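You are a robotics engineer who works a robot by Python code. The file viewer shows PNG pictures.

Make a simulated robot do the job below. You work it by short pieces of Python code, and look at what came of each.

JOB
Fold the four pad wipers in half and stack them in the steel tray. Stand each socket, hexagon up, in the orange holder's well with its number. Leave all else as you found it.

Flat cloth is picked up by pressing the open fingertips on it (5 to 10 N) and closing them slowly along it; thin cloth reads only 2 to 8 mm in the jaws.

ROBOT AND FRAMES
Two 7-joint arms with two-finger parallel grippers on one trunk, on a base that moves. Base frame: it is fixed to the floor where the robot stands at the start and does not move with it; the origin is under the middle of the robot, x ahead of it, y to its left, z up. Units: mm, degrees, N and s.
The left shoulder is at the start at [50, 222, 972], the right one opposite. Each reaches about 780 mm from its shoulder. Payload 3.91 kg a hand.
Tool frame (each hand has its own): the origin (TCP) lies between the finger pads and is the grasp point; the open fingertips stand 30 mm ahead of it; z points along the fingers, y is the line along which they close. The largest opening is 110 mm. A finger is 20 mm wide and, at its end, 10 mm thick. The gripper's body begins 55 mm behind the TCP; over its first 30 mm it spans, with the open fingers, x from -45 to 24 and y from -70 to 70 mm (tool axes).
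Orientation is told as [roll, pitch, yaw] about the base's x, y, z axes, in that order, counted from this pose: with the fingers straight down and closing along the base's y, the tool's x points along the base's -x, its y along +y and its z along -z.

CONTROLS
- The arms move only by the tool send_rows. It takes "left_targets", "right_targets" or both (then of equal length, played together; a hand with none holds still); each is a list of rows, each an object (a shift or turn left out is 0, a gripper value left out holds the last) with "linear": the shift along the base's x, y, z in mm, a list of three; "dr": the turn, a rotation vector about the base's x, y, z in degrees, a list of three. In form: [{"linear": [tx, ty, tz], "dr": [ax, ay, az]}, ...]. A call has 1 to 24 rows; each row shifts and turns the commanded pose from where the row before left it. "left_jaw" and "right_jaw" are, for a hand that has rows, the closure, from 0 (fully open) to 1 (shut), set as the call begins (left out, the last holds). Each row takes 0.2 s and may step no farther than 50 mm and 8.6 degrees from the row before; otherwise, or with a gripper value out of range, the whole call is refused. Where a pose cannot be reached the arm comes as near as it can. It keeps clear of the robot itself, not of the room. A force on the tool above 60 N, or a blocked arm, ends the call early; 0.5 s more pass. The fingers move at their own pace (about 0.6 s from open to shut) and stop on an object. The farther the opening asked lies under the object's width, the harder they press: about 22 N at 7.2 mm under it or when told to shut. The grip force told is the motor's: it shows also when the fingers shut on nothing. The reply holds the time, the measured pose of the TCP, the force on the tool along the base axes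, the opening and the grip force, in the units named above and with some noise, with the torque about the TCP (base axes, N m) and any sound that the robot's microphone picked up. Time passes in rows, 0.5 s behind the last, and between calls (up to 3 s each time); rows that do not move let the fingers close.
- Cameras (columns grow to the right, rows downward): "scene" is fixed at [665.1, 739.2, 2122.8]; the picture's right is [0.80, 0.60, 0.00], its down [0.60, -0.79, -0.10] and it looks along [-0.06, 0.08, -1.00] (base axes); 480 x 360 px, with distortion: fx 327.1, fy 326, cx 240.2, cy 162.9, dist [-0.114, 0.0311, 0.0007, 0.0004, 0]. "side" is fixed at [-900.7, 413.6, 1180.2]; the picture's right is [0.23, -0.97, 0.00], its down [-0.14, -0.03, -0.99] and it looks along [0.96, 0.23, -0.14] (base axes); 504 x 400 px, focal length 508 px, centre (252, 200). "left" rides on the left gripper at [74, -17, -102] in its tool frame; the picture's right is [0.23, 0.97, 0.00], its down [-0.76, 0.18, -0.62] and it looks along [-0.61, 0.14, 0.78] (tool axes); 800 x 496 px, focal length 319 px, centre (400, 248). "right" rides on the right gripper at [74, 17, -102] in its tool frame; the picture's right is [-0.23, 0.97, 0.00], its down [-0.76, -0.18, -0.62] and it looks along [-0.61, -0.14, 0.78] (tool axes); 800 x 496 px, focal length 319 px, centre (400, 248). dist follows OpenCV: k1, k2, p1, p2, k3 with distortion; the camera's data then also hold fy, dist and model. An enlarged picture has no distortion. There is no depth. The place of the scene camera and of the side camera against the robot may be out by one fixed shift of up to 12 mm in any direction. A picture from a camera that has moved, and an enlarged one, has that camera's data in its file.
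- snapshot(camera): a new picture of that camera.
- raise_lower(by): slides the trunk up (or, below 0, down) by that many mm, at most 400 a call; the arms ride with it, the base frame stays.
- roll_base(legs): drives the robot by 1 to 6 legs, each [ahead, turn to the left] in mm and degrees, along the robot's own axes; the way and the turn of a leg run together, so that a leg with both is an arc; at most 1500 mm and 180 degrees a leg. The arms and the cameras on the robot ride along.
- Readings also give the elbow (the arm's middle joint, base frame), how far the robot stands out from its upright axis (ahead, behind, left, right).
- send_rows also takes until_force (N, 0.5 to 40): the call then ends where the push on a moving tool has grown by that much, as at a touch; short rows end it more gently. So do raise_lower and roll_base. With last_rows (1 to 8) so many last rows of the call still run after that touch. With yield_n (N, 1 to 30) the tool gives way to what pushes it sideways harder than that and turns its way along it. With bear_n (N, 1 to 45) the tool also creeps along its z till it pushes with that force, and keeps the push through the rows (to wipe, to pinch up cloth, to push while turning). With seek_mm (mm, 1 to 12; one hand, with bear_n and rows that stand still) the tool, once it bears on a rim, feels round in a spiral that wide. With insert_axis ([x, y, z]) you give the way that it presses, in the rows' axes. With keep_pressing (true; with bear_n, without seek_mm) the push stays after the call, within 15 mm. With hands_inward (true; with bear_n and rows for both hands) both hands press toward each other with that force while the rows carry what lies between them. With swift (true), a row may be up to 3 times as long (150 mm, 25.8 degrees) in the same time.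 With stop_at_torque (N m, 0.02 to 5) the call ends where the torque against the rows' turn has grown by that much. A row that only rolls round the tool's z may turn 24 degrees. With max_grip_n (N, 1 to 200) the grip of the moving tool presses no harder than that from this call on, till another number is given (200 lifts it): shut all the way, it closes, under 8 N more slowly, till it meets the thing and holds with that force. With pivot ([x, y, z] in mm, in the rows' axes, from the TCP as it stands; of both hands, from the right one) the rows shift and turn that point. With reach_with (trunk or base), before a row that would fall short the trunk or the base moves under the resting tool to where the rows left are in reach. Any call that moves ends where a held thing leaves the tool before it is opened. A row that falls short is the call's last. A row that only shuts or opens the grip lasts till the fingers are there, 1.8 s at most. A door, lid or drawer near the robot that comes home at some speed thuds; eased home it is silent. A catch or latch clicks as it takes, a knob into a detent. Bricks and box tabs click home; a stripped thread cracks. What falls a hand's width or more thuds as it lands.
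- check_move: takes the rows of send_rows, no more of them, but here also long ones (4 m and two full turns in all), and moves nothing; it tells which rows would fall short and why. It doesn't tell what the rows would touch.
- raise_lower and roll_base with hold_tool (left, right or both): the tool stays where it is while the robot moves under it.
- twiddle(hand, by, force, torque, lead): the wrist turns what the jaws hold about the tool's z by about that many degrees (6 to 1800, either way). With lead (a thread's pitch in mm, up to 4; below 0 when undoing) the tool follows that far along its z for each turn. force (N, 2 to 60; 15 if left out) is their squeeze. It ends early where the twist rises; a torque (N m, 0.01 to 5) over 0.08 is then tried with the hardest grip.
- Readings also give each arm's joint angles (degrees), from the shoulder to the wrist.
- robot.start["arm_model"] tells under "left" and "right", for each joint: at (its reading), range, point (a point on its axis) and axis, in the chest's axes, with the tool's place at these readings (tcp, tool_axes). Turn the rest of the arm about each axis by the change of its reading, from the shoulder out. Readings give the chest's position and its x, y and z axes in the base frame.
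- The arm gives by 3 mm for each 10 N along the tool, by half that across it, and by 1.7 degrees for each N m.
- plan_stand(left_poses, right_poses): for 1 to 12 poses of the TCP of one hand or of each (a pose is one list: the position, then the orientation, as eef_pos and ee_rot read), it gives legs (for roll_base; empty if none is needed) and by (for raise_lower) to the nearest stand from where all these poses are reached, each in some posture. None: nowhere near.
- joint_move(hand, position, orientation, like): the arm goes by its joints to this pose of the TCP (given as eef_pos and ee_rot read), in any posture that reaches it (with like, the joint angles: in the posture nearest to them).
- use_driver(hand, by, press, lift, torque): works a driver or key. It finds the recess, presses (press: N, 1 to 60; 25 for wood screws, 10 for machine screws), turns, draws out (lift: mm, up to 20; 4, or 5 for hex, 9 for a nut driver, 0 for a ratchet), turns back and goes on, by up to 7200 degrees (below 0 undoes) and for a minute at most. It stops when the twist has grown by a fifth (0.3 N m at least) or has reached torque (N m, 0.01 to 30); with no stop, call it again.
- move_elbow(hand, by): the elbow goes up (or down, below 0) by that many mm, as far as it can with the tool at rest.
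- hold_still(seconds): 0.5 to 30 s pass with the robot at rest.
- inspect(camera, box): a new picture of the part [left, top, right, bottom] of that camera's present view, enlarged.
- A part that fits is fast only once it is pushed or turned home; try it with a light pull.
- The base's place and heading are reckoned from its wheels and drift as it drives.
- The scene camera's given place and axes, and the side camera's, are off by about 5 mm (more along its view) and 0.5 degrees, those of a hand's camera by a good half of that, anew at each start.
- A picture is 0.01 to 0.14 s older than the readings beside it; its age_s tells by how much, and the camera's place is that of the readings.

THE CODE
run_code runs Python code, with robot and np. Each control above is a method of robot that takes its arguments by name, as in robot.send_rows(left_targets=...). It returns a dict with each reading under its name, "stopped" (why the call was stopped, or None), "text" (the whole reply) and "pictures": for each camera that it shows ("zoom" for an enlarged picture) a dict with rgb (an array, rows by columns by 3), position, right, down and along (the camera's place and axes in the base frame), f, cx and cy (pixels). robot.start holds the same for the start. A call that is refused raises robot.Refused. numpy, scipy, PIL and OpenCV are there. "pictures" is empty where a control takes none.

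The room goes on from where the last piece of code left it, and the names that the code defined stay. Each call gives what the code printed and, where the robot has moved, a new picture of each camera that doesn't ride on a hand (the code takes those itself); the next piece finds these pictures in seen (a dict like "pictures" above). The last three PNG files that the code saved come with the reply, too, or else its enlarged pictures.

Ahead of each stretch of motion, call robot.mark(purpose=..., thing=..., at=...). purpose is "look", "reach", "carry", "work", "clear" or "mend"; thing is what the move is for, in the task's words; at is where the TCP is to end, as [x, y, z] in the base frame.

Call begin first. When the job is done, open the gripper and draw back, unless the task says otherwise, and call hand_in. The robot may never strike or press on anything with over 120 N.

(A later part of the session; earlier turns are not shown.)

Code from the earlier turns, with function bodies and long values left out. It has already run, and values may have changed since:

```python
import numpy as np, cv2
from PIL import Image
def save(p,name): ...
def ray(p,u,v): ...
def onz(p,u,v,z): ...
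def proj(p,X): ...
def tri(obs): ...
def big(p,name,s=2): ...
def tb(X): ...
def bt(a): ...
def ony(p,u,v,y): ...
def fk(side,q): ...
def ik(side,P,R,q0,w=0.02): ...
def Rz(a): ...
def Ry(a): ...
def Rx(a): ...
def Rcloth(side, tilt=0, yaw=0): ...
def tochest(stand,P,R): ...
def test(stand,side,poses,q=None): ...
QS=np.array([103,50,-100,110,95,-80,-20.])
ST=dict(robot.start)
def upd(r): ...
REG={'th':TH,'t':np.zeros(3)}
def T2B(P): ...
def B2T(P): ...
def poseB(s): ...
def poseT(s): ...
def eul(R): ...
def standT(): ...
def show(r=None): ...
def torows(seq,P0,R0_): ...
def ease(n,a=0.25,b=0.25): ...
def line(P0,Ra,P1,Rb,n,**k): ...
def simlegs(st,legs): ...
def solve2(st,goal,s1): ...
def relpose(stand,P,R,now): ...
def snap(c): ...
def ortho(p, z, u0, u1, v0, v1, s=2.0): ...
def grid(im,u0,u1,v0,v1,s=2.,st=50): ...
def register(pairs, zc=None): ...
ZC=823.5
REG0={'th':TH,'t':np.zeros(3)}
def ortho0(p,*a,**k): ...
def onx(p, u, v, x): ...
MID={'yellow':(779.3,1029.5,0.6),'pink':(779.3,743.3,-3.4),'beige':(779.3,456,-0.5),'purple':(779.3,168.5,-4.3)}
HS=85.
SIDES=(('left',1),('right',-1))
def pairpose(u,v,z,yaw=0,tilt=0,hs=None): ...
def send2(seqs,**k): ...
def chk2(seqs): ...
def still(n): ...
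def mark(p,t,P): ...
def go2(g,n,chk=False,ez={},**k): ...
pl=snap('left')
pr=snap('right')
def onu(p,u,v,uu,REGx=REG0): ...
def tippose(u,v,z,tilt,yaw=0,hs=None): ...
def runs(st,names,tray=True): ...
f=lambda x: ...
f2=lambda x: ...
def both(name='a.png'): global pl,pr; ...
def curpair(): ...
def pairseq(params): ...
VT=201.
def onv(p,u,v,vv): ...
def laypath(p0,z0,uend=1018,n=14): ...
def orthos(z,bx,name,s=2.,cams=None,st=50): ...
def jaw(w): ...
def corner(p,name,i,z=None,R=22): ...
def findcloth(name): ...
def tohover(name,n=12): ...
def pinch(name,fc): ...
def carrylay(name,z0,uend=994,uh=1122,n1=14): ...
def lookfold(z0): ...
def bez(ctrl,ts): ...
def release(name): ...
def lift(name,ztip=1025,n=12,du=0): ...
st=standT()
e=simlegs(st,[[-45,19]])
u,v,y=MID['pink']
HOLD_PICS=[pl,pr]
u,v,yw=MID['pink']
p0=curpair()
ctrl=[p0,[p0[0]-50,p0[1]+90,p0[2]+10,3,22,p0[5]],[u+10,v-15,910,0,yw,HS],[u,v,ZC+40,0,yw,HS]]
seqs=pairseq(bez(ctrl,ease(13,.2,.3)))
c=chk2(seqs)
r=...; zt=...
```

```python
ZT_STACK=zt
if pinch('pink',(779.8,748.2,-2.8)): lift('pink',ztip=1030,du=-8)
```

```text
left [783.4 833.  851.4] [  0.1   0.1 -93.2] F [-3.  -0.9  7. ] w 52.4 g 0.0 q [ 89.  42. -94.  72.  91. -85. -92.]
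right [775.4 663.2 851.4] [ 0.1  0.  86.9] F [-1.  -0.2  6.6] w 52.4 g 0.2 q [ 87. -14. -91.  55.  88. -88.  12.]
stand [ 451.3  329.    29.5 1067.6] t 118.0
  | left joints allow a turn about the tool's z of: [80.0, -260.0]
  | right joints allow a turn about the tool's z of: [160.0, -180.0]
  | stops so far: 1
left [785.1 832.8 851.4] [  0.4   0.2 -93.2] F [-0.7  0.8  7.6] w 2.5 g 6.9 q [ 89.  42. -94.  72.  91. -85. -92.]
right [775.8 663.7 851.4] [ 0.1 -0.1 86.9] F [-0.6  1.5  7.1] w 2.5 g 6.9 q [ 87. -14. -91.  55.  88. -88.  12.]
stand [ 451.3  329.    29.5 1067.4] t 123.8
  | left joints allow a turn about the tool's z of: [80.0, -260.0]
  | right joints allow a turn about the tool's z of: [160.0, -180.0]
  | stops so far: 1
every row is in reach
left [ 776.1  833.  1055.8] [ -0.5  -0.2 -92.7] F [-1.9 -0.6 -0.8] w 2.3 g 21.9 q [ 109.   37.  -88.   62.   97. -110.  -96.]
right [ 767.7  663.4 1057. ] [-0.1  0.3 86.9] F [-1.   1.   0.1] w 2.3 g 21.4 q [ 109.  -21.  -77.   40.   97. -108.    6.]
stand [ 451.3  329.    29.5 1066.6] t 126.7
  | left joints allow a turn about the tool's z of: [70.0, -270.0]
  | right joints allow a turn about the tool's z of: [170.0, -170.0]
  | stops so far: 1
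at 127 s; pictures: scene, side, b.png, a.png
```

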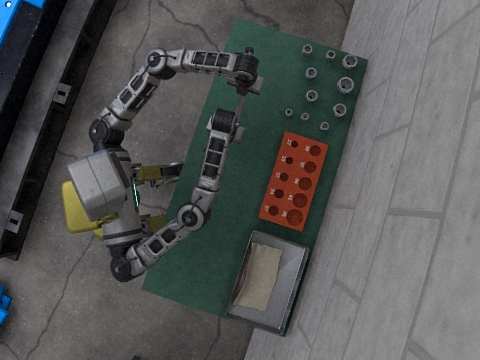

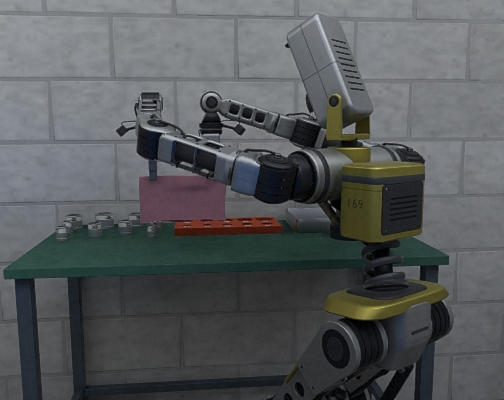

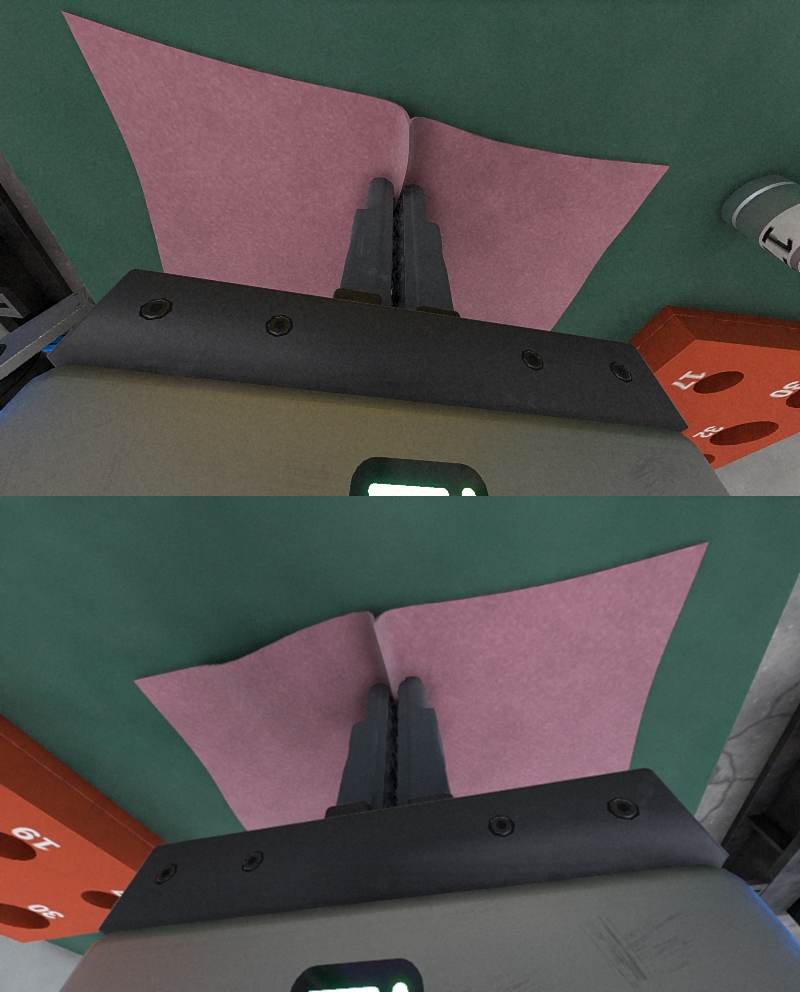

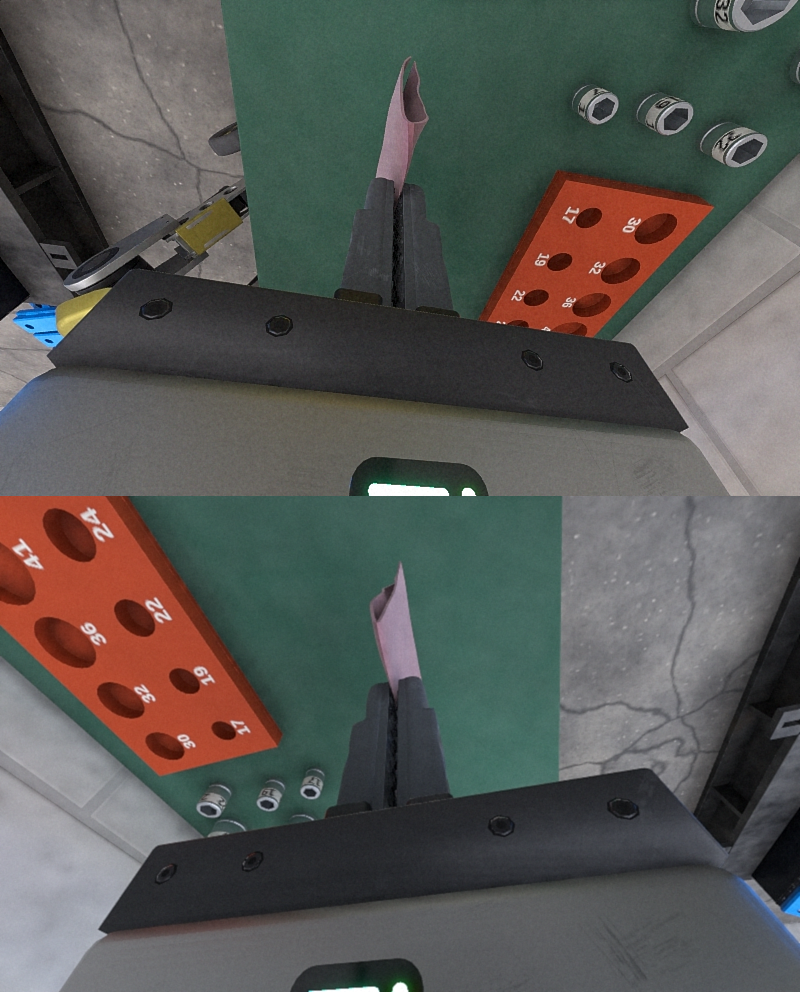

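```python
HOLD_PICS+=[pl,pr]
mark('carry','pink pad wiper',tippose(992,VT,858,10)['left'][0])
r=upd(robot.roll_base(legs=[[34,-36]])); show(r); both()
orthos(847,(930,1200,0,820),'b.png',s=1.0)
```

```text
left [1047.5  543.6 1055.5] [  -0.5   -0.4 -129.7] F [-3.  -1.9 -0.6] w 2.3 g 22.4 q [ 109.   37.  -88.   62.   97. -110.  -96.]
right [ 939.7  412.3 1056.6] [ 0.1  0.2 50.4] F [ 0.4  3.3 -0.8] w 2.3 g 21.8 q [ 109.  -21.  -77.   40.   97. -108.    6.]
stand [ 479.4  330.1   -7.2 1066.6] t 130.1
  | stops so far: 1
at 131 s; pictures: scene, side, a.png, b.png
```

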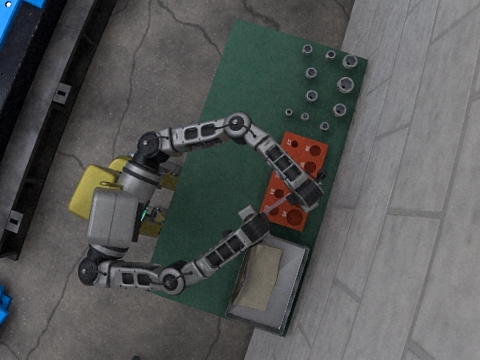

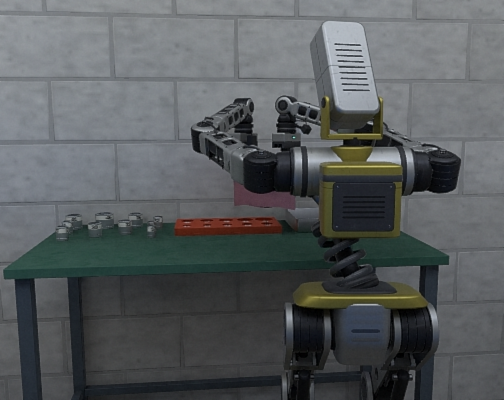

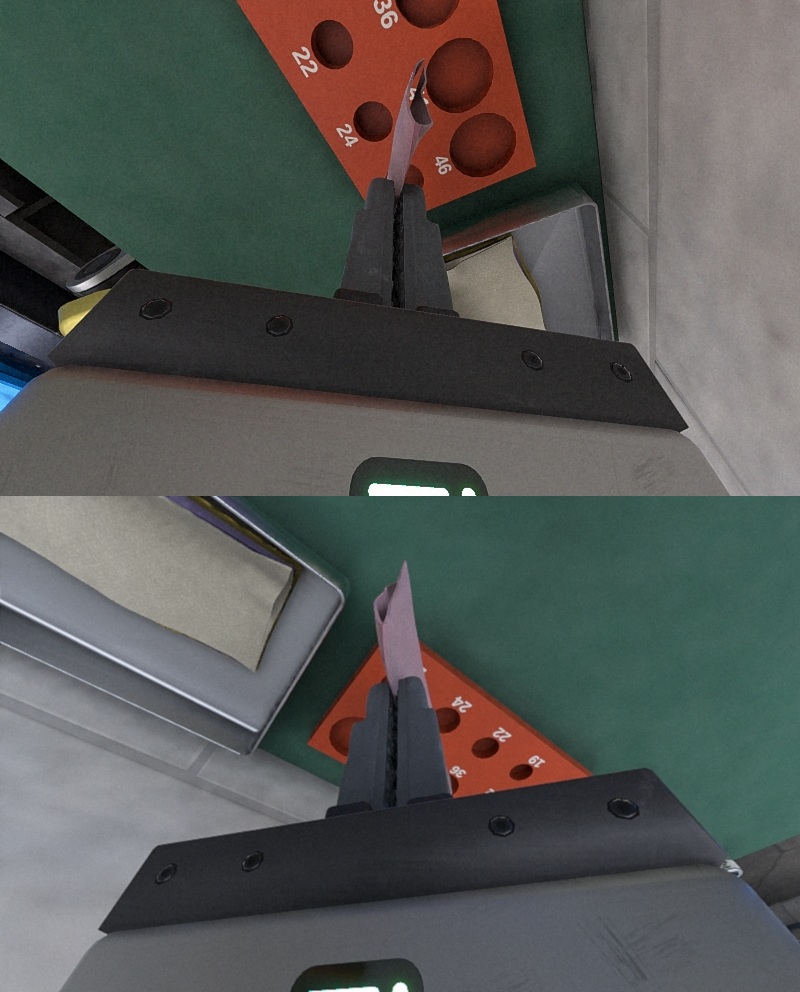

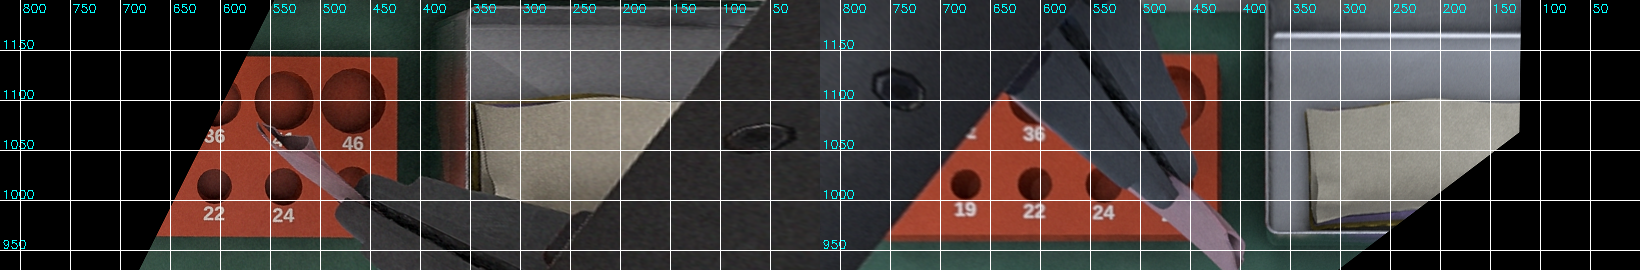

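```python
def camT(p,fixed=False):
    q=dict(p); Rg=REG0 if fixed else REG; M=Rz(-Rg['th'])
    q['position']=M@(np.array(p['position'])-Rg['t'])+([0,0,-4.] if fixed else 0)
    for k in('right','down','along'): q[k]=M@np.array(p[k])
    return q
print('fold corner',tri([(camT(pr),293,568-496),(camT(ZT_STACK,True),415/2,65/2)]))
print('free corner',tri([(camT(pr),256,671-496),(camT(pl),513,237)]),tri([(camT(pr),256,671-496),(camT(ZT_STACK,True),667/2,122/2)]))
WT={17:(1011,741),19:(1011,672.6),22:(1011.3,604.4),24:(1011.3,536.1),27:(1011.4,467.8),30:(1096,740.2),32:(1096.3,672.3),36:(1096.5,603.7),41:(1096.6,535.7),46:(1096.3,467.6)}
for k,(a,b) in {22:((332,44),(485,747-496)),}.items(): print(tri([(camT(pl),*a),(camT(pr),*b)]))
print(tri([(camT(pl),536,166),(camT(pr),308,743-496)]))
z=robot.inspect(camera='right',box=[130,0,370,190])['pictures']['zoom']; save(z,'a.png')
```

```text
fold corner (array([969. , 326.5, 871.5]), [0.5203207599686996, 0.5203207599687067])
free corner (array([1098.6,  333.1,  834.7]), [0.812695910318079, 0.8126959103183024]) (array([1094. ,  334.2,  840.3]), [0.009963017287530797, 0.009963017287532842])
(array([1015. ,  606.3,  844.8]), [1.2219749259177306, 1.2219749259177557])
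(array([1142.9,  423.5,  847.6]), [0.40541110005025444, 0.40541110005001907])
at 132 s; pictures: a.png
```

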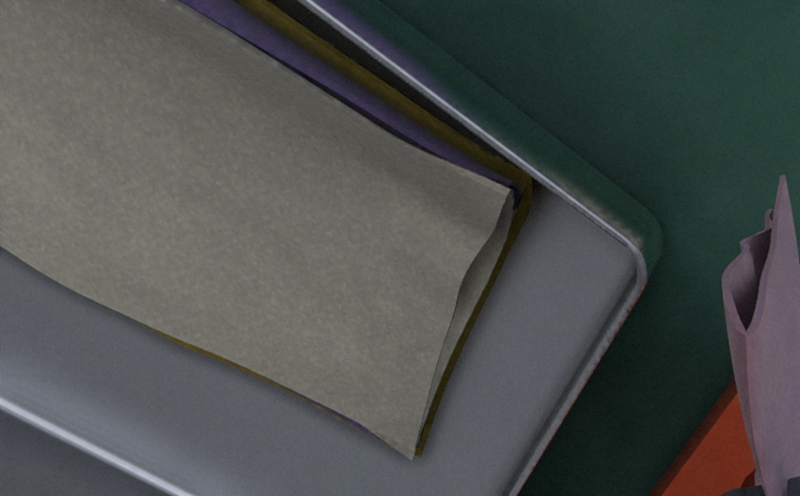

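```python
PR_prev=pr; PL_prev=pl
p0=curpair(); hs=p0[5]; print(p0); z0=836; uh=1124
ctrl=[p0,[1020,330,1034,8,-15,hs],[uh-20,VT-5,1035,19,0,hs],[uh,VT,z0+142,20,0,hs]]
ps=bez(ctrl,ease(16,.25,.4)); print(np.array(ps)[:,:5].round(0).tolist())
seqs=pairseq(ps); c=chk2(seqs); print(c)
if 'every row' in c:
    r=send2(seqs); show(r); both()
```

```text
[ 993.3  478.  1026.1   -0.5  -39.4   84.9]
[[994.0, 474.0, 1026.0, -0.0, -39.0], [996.0, 463.0, 1027.0, 0.0, -37.0], [1000.0, 445.0, 1028.0, 1.0, -34.0], [1007.0, 420.0, 1029.0, 3.0, -30.0], [1015.0, 391.0, 1030.0, 5.0, -26.0], [1025.0, 363.0, 1030.0, 7.0, -22.0], [1036.0, 335.0, 1030.0, 9.0, -18.0], [1049.0, 307.0, 1029.0, 11.0, -14.0], [1062.0, 280.0, 1026.0, 13.0, -10.0], [1077.0, 254.0, 1022.0, 15.0, -7.0], [1091.0, 233.0, 1016.0, 17.0, -4.0], [1103.0, 217.0, 1008.0, 18.0, -2.0], [1112.0, 207.0, 998.0, 19.0, -1.0], [1119.0, 202.0, 989.0, 20.0, -0.0], [1122.0, 201.0, 982.0, 20.0, -0.0], [1124.0, 201.0, 978.0, 20.0, 0.0]]
every row is in reach
left [1113.7  286.  1006.2] [ 20.1   0.  -90. ] F [-2.3 -0.4  0.4] w 2.3 g 21.6 q [104.  -2. -94.  37.  87. -85. -44.]
right [1112.8  116.4 1006. ] [-20.2  -0.1  89.9] F [1.2 2.2 1.3] w 2.3 g 22.3 q [100.  14. -83.  44.  82. -85. -66.]
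stand [ 479.5  330.1   -7.2 1066.6] t 135.1
  | left joints allow a turn about the tool's z of: [120.0, -210.0]
  | right joints allow a turn about the tool's z of: [240.0, -100.0]
  | stops so far: 1
at 135 s; pictures: scene, side, a.png
```

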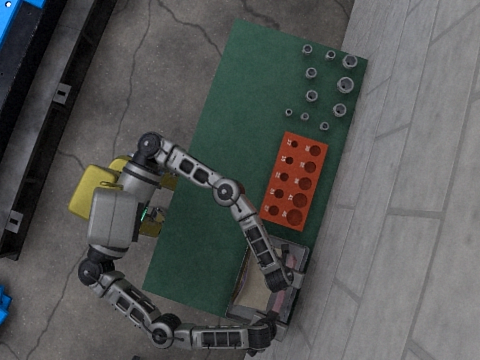

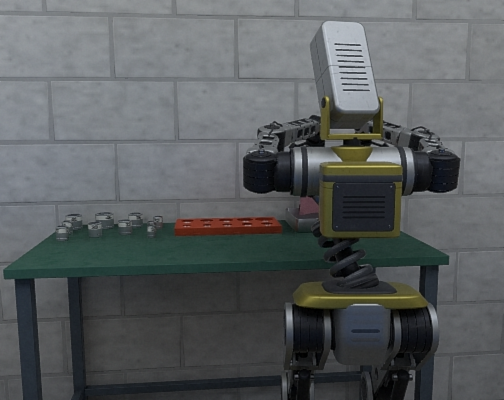

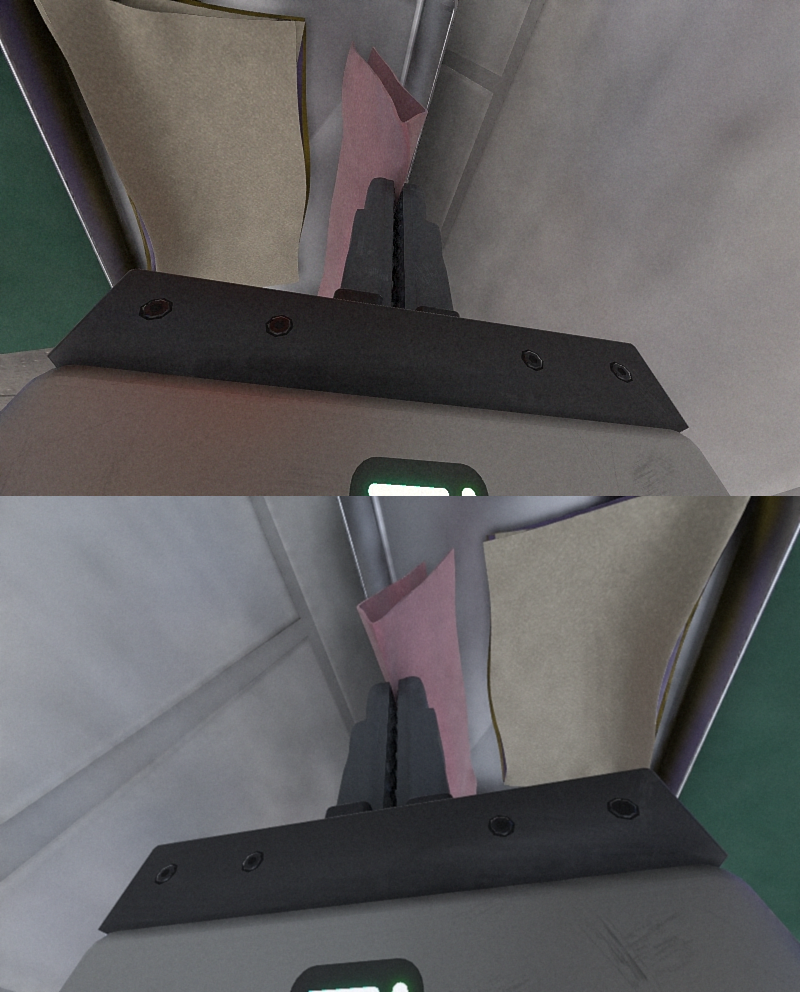

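```python
for zz in (840,850,860,870):
    print(zz,'prev',[onz(camT(z),a,b,zz)[:2].round(0).tolist() for a,b in [(180,0),(300,72),(420,148),(510,188)]])
    print('   left',[onz(camT(pl),a,b,zz)[:2].round(0).tolist() for a,b in [(36,1),(70,70),(100,150),(130,205)]],'right',[onz(camT(pr),a,b-496,zz)[:2].round(0).tolist() for a,b in [(750,498),(700,590),(672,650),(658,700)]])
```

```text
840 prev [[993.0, 220.0], [989.0, 255.0], [987.0, 293.0], [979.0, 322.0]]
   left [[963.0, 314.0], [967.0, 282.0], [967.0, 234.0], [973.0, 190.0]] right [[968.0, 87.0], [976.0, 131.0], [981.0, 170.0], [980.0, 211.0]]
850 prev [[990.0, 225.0], [986.0, 258.0], [983.0, 295.0], [976.0, 323.0]]
   left [[967.0, 316.0], [970.0, 285.0], [971.0, 238.0], [976.0, 196.0]] right [[971.0, 86.0], [979.0, 128.0], [984.0, 165.0], [983.0, 204.0]]
860 prev [[986.0, 229.0], [983.0, 262.0], [980.0, 298.0], [973.0, 325.0]]
   left [[971.0, 318.0], [974.0, 288.0], [974.0, 243.0], [980.0, 203.0]] right [[975.0, 84.0], [983.0, 124.0], [987.0, 160.0], [986.0, 198.0]]
870 prev [[982.0, 234.0], [979.0, 265.0], [976.0, 300.0], [970.0, 326.0]]
   left [[975.0, 319.0], [978.0, 291.0], [978.0, 248.0], [983.0, 210.0]] right [[979.0, 82.0], [986.0, 121.0], [990.0, 155.0], [990.0, 191.0]]
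at 135 s; pictures: none, as the robot has not moved
```

```python
p0=curpair(); hs=p0[5]
ctrl=[p0,[uh-24,VT,z0+120,20,0,hs],[uh-72,VT,z0+80,17,0,hs],[991,VT,z0+18,9,0,hs]]
r=send2(pairseq(bez(ctrl,ease(14,.2,.3)))); show(r)
lookfold(838)
```

```text
left [986.4 286.2 883.4] [  9.2   0.1 -90. ] F [-1.6  1.   0.3] w 2.3 g 21.5 q [ 96.  13. -97.  80.  88. -83. -16.]
right [987.  116.5 884.1] [-8.9 -0.1 89.9] F [-0.1  2.3  1.2] w 2.3 g 22.0 q [ 89.  34. -88.  86.  83. -86. -44.]
stand [ 479.5  330.1   -7.2 1066. ] t 138.5
  | left joints allow a turn about the tool's z of: [150.0, -190.0]
  | right joints allow a turn about the tool's z of: [220.0, -120.0]
  | stops so far: 1
at 139 s; pictures: scene, side, b.png, a.png
```

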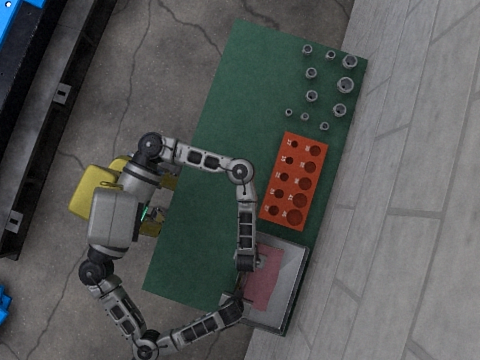

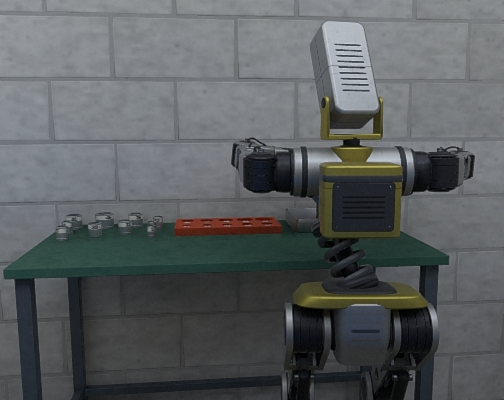

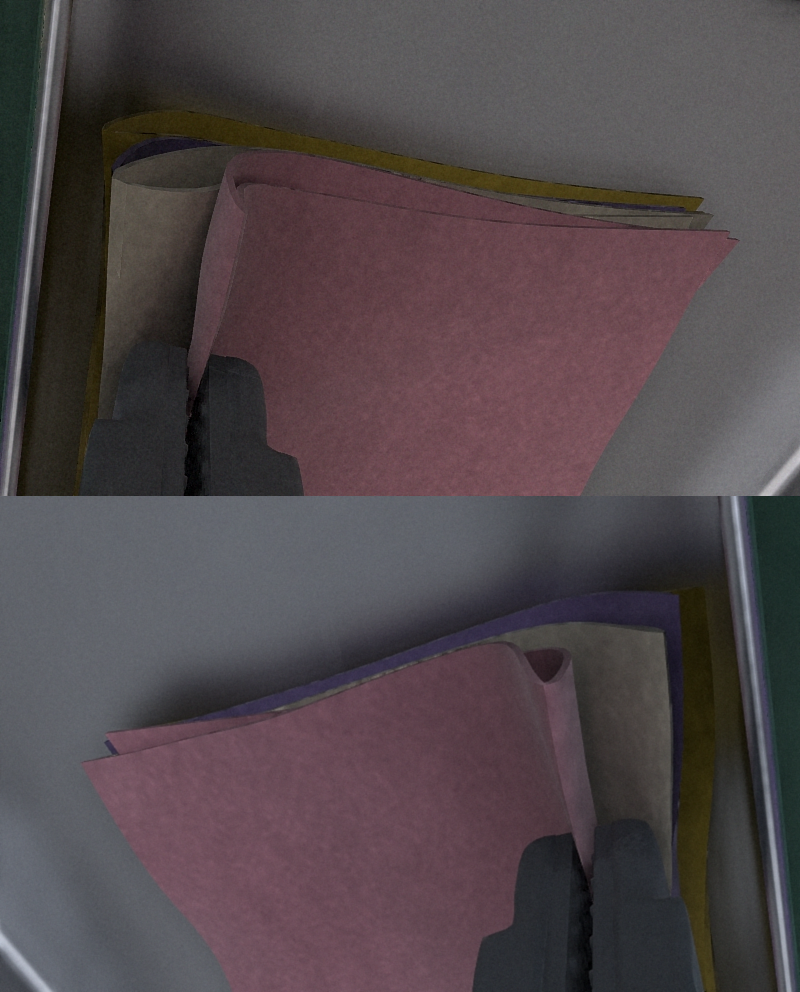

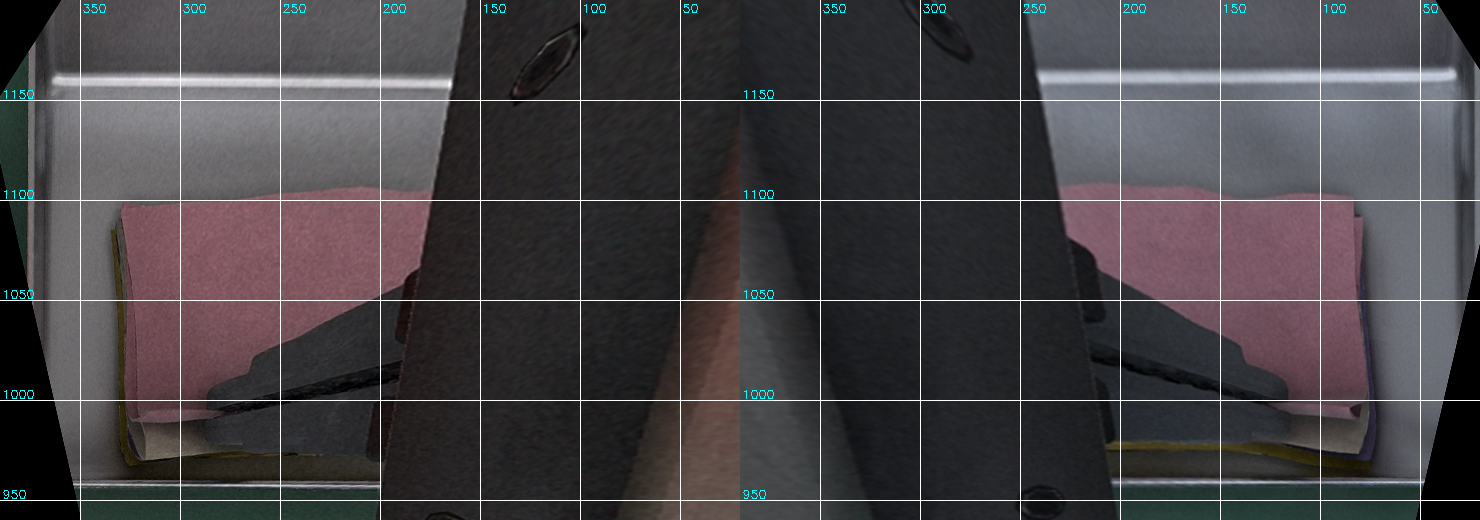

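```python
release('pink')
z1=robot.inspect(camera='left',box=[300,30,600,230])['pictures']['zoom']
z2=robot.inspect(camera='right',box=[190,40,490,240])['pictures']['zoom']
Image.fromarray(np.vstack([z1['rgb'],z2['rgb']]).astype(np.uint8)).save('b.png')
zt=robot.inspect(camera='scene',box=[225,235,295,320])['pictures']['zoom']; big(zt,'a.png')
```

```text
left [980.6 286.9 934.3] [  5.9  -0.2 -90. ] F [-2.4  1.   1.1] w 15.3 g 0.0 q [100.  12. -94.  77.  94. -88. -18.]
right [980.2 115.6 934.6] [-5.8  0.  90.4] F [-0.6  0.6 -1.1] w 15.3 g 0.1 q [ 94.  33. -85.  84.  88. -93. -46.]
stand [ 479.5  330.1   -7.2 1067.5] t 141.1
  | left joints allow a turn about the tool's z of: [150.0, -190.0]
  | right joints allow a turn about the tool's z of: [220.0, -120.0]
  | stops so far: 1
at 141 s; pictures: scene, side, c.png, b.png, a.png
```

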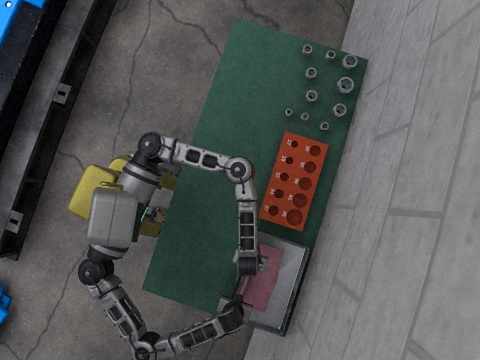

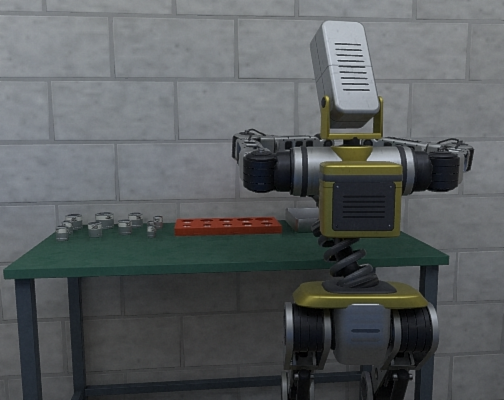

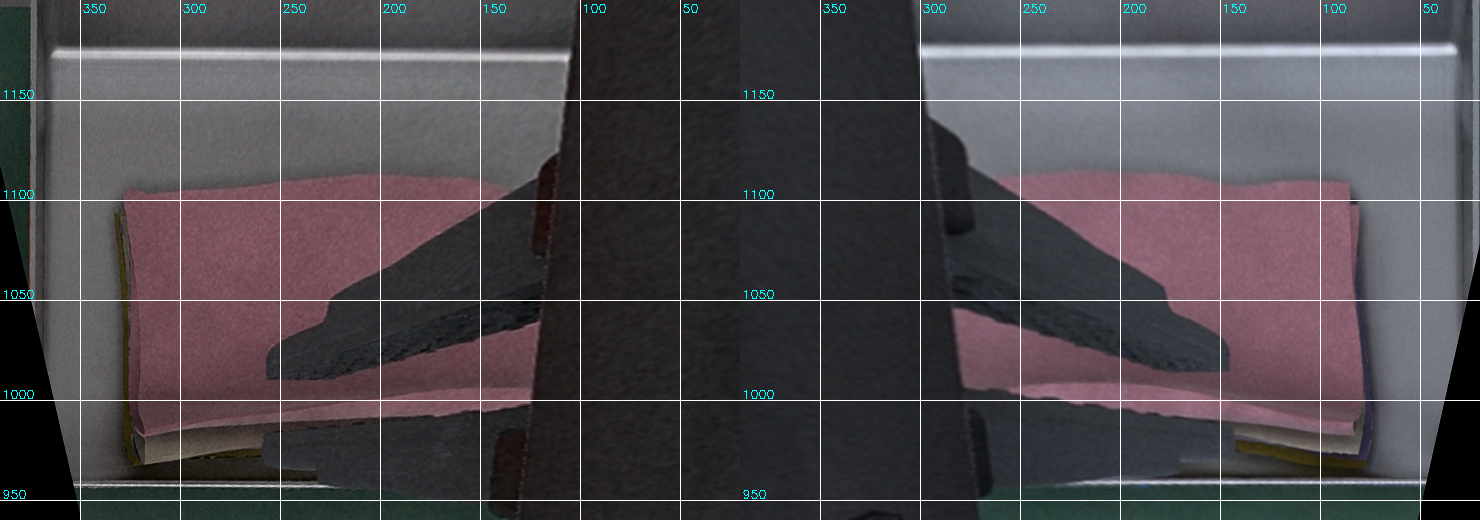

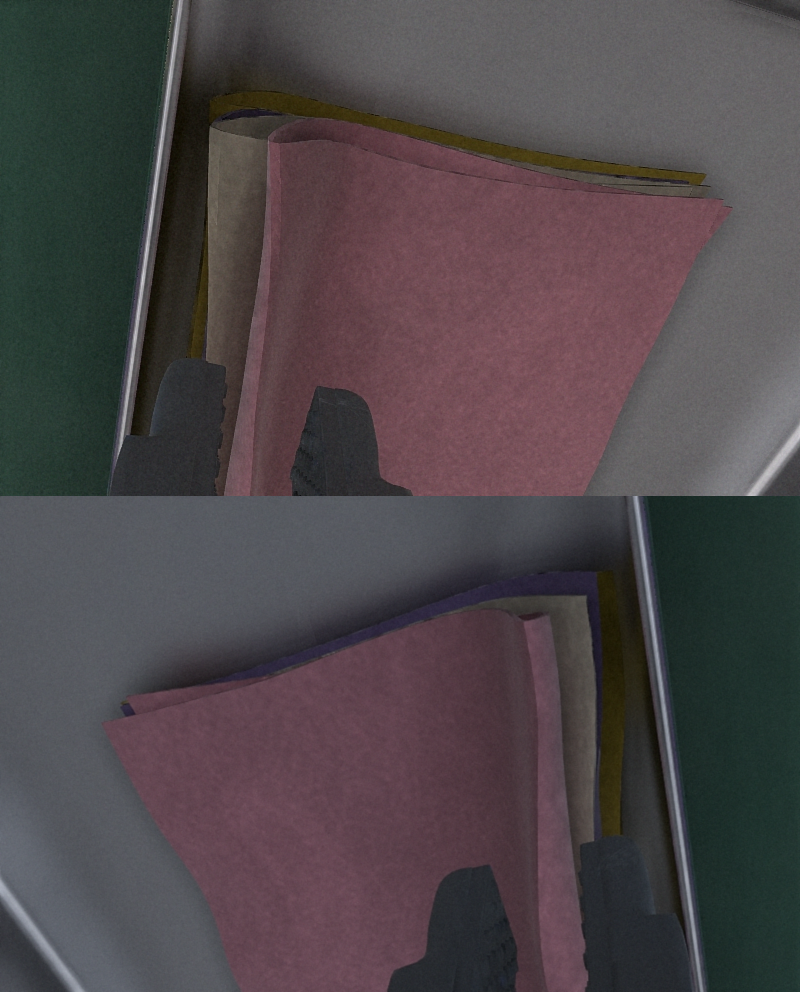

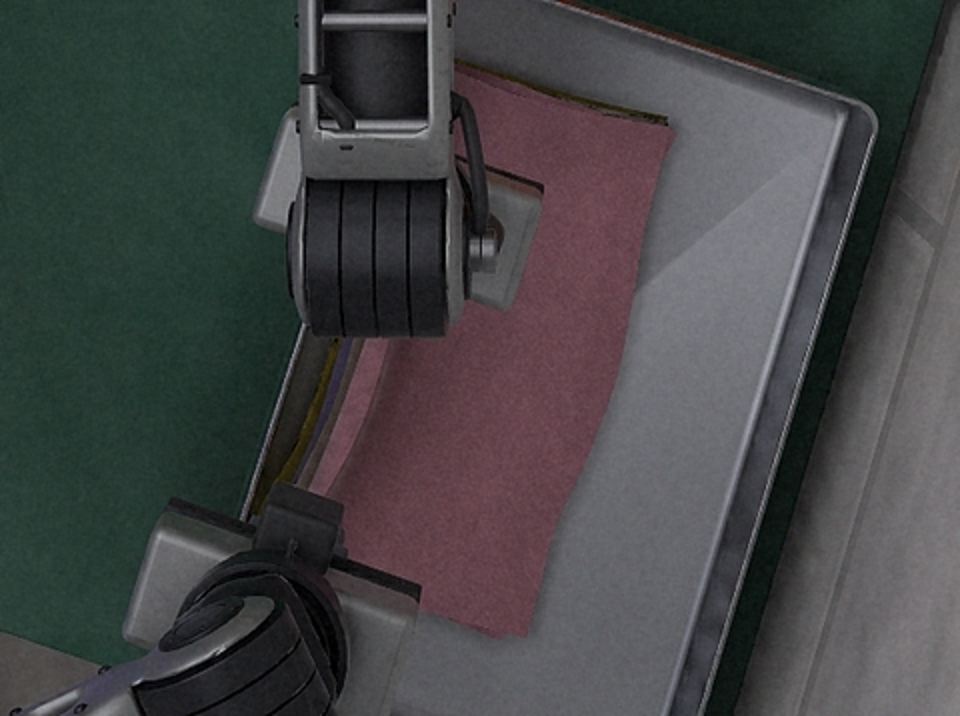

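```python
p0=curpair()
mark('work','pink pad wiper',tippose(992,VT,842,0,hs=62)['left'][0])
a=bez([p0,[1020,VT,912,4,0,70],[1040,VT,885,2,0,62],[1026,VT,867,0,0,62]],ease(7,.3,.15))
b=bez([a[-1],[1004,VT,864,0,0,62],[994,VT,856,0,0,62],[992,VT,844,0,0,62]],ease(7,.1,.3))
seqs=pairseq(a+b); c=chk2(seqs); print(c)
if 'every row' in c:
    r=send2(seqs,left_jaw=1,right_jaw=1); show(r)
    if not r['stopped']:
        r=upd(robot.send_rows(left_targets=still(4),right_targets=still(4),bear_n=5)); show(r)
    lookfold(836)
```

```text
every row is in reach
left [991.2 263.2 874.4] [  0.   0. -90.] F [-2.   0.9 -0.5] w 0.0 g 16.0 q [ 93.   5. -95.  64.  95. -87. -24.]
right [991.9 138.6 873.7] [-0.3  0.3 89.9] F [0.7 1.8 1.1] w 0.0 g 15.7 q [ 89.  26. -88.  75.  88. -91. -48.]
stand [ 479.5  330.1   -7.2 1066.2] t 144.3
  | left joints allow a turn about the tool's z of: [140.0, -200.0]
  | right joints allow a turn about the tool's z of: [220.0, -120.0]
  | stops so far: 1
left [991.6 263.4 865.8] [  0.   0. -90.] F [-0.9  0.5  0.4] w 0.0 g 16.3 q [ 92.   5. -95.  64.  94. -86. -24.]
right [991.8 139.  869.9] [-0.3  0.3 89.9] F [0.7 0.7 1.1] w 0.0 g 16.3 q [ 88.  26. -88.  75.  88. -90. -48.]
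stand [ 479.5  330.1   -7.2 1066.2] t 145.5
  | left joints allow a turn about the tool's z of: [140.0, -200.0]
  | right joints allow a turn about the tool's z of: [220.0, -120.0]
  | stops so far: 1
at 146 s; pictures: scene, side, b.png, a.png
```

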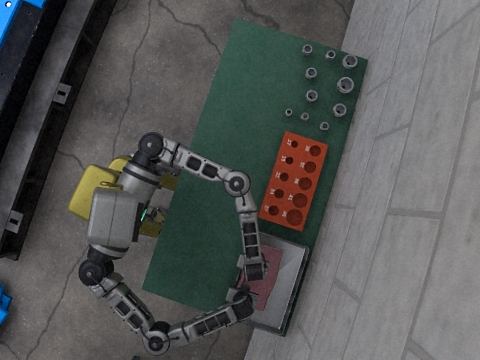

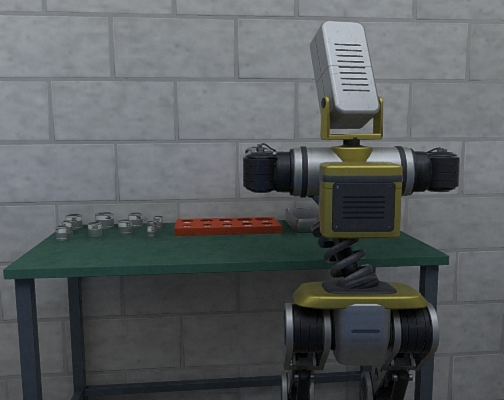

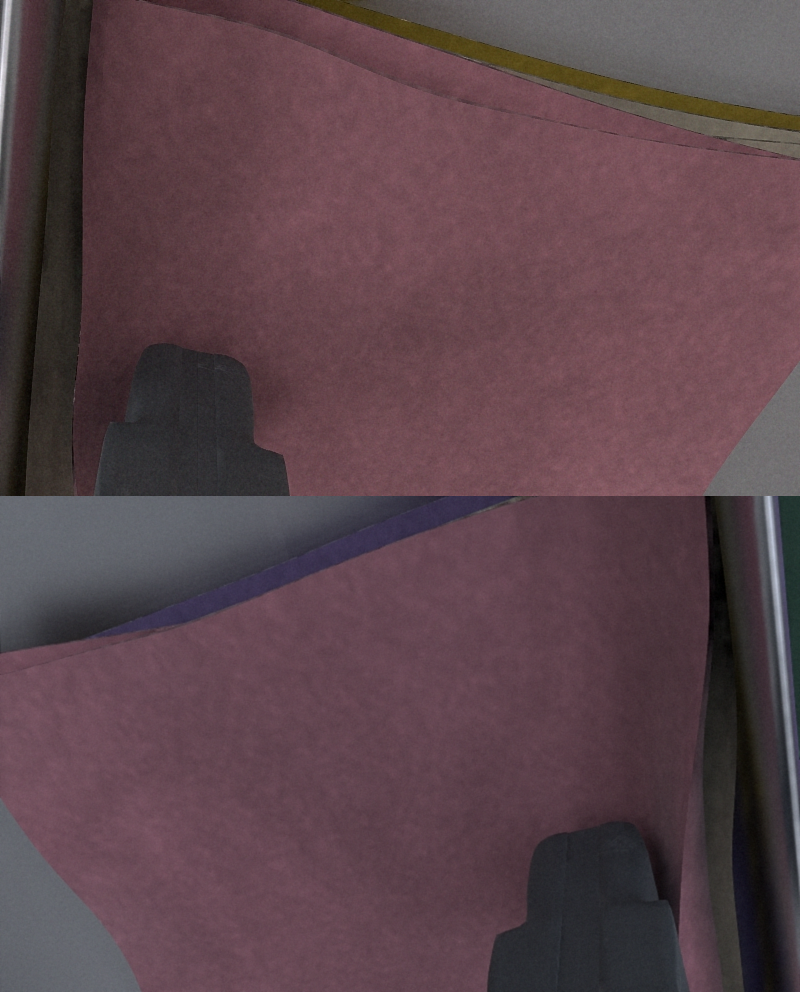

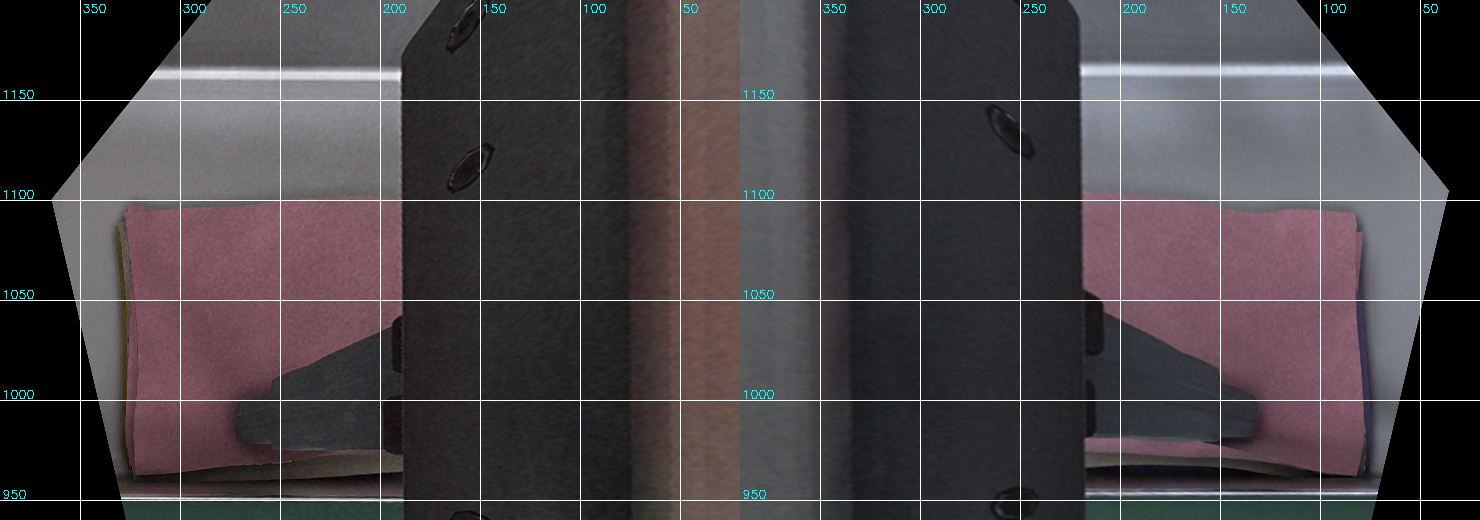

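```python
r=upd(robot.send_rows(left_targets=still(7),right_targets=still(7),bear_n=6)); show(r)
both('c.png')
mark('clear','pink pad wiper',tippose(992,VT,915,0,hs=85)['left'][0])
seqs={}
for s,sg in SIDES:
    P,R=poseT(s); g=tippose(992,VT,915,0,hs=80)[s]
    pts=bez([P,P+[0,0,50],g[0]],ease(6,.4,.3)); seqs[s]=[(p,R) for p in pts]
r=send2(seqs); show(r); lookfold(838)
```

```text
left [991. 263. 861.] [  0.   0. -90.] F [-1.6  1.   5.1] w 0.0 g 16.2 q [ 91.   5. -96.  64.  94. -86. -24.]
right [991.5 139.4 864.3] [-0.3  0.3 89.9] F [0.4 2.  3. ] w 0.0 g 15.5 q [ 88.  26. -88.  75.  87. -90. -48.]
stand [ 479.5  330.1   -7.2 1066.3] t 147.3
  | left joints allow a turn about the tool's z of: [140.0, -200.0]
  | right joints allow a turn about the tool's z of: [220.0, -120.0]
  | stops so far: 1
left [992.6 280.9 943. ] [  0.   0. -90.] F [-2.   1.5 -0.1] w 0.0 g 16.2 q [ 98.   8. -90.  66.  97. -94. -25.]
right [992.  120.  943.2] [-0.3  0.3 89.8] F [ 0.   0.4 -0.2] w 0.0 g 15.9 q [ 94.  27. -84.  74.  91. -99. -50.]
stand [ 479.5  330.1   -7.2 1066.2] t 148.9
  | left joints allow a turn about the tool's z of: [140.0, -200.0]
  | right joints allow a turn about the tool's z of: [220.0, -120.0]
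  | stops so far: 1
at 149 s; pictures: scene, side, c.png, b.png, a.png
```

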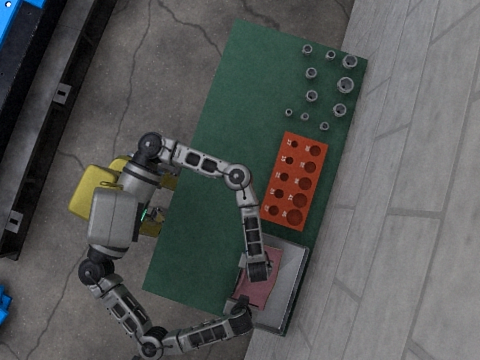

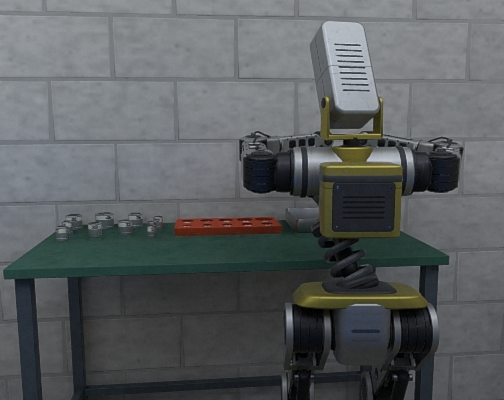

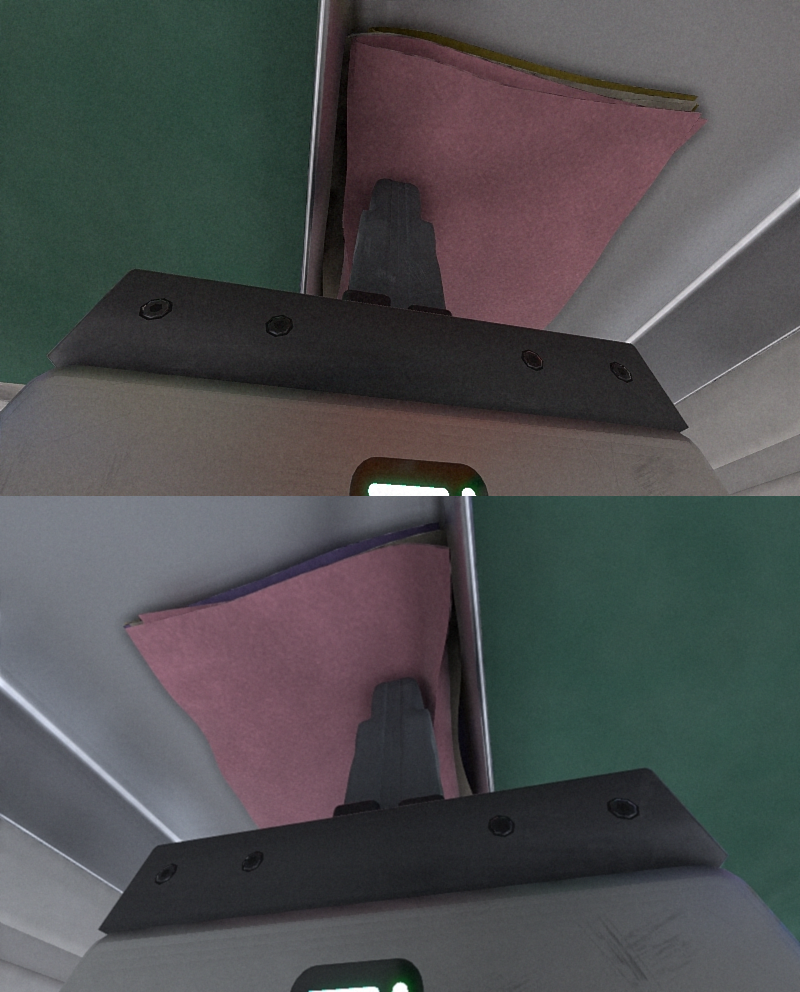

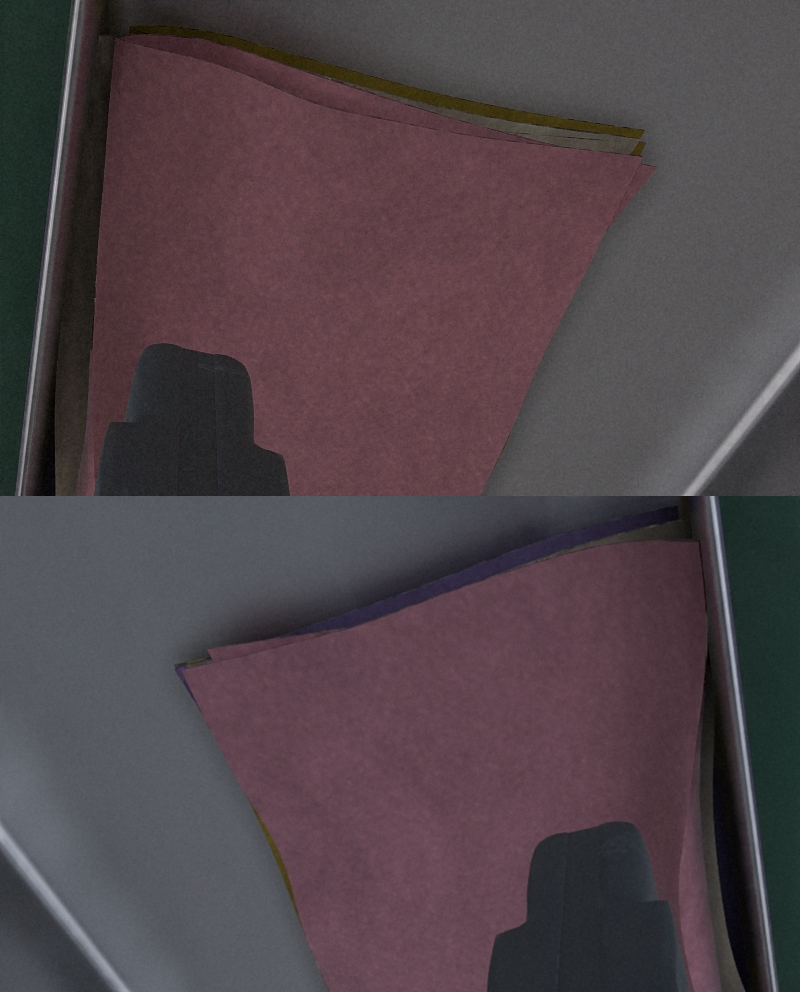

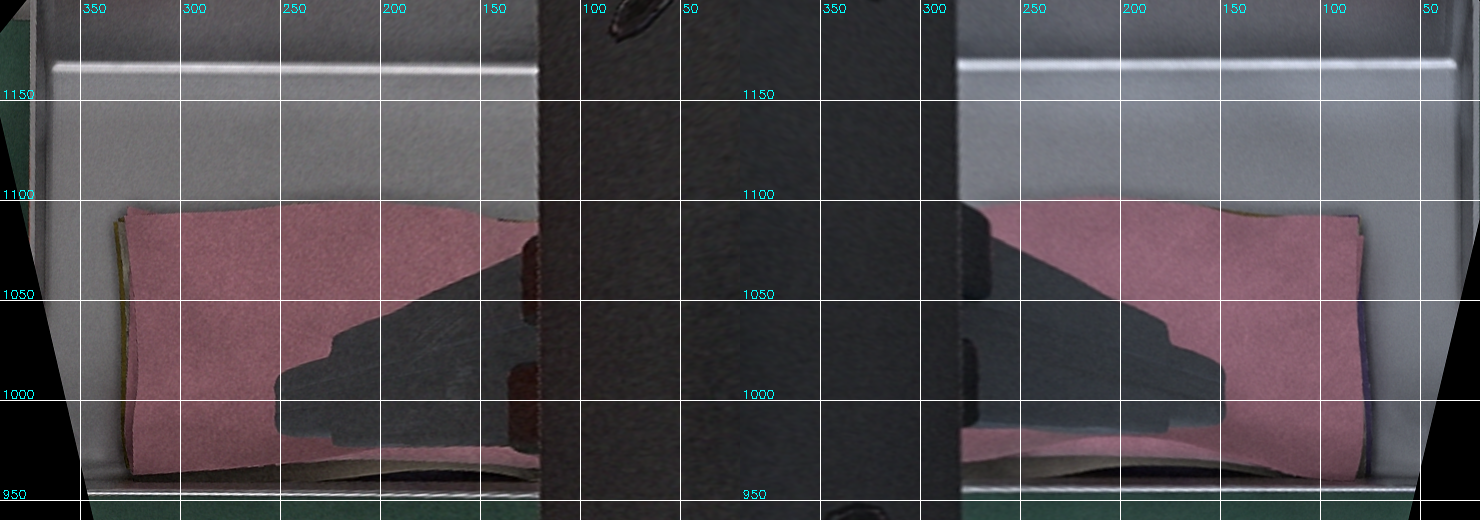

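```python
zt=robot.inspect(camera='scene',box=[225,235,295,320])['pictures']['zoom']; big(zt,'a.png')
z1=robot.inspect(camera='left',box=[290,130,450,300])['pictures']['zoom']
z2=robot.inspect(camera='right',box=[370,130,530,310])['pictures']['zoom']
im=np.vstack([z1['rgb'],z2['rgb']]).astype(float); Image.fromarray((255*(im/255)**0.7).astype(np.uint8)).save('b.png')
```

```text
at 149 s; pictures: a.png, b.png
```

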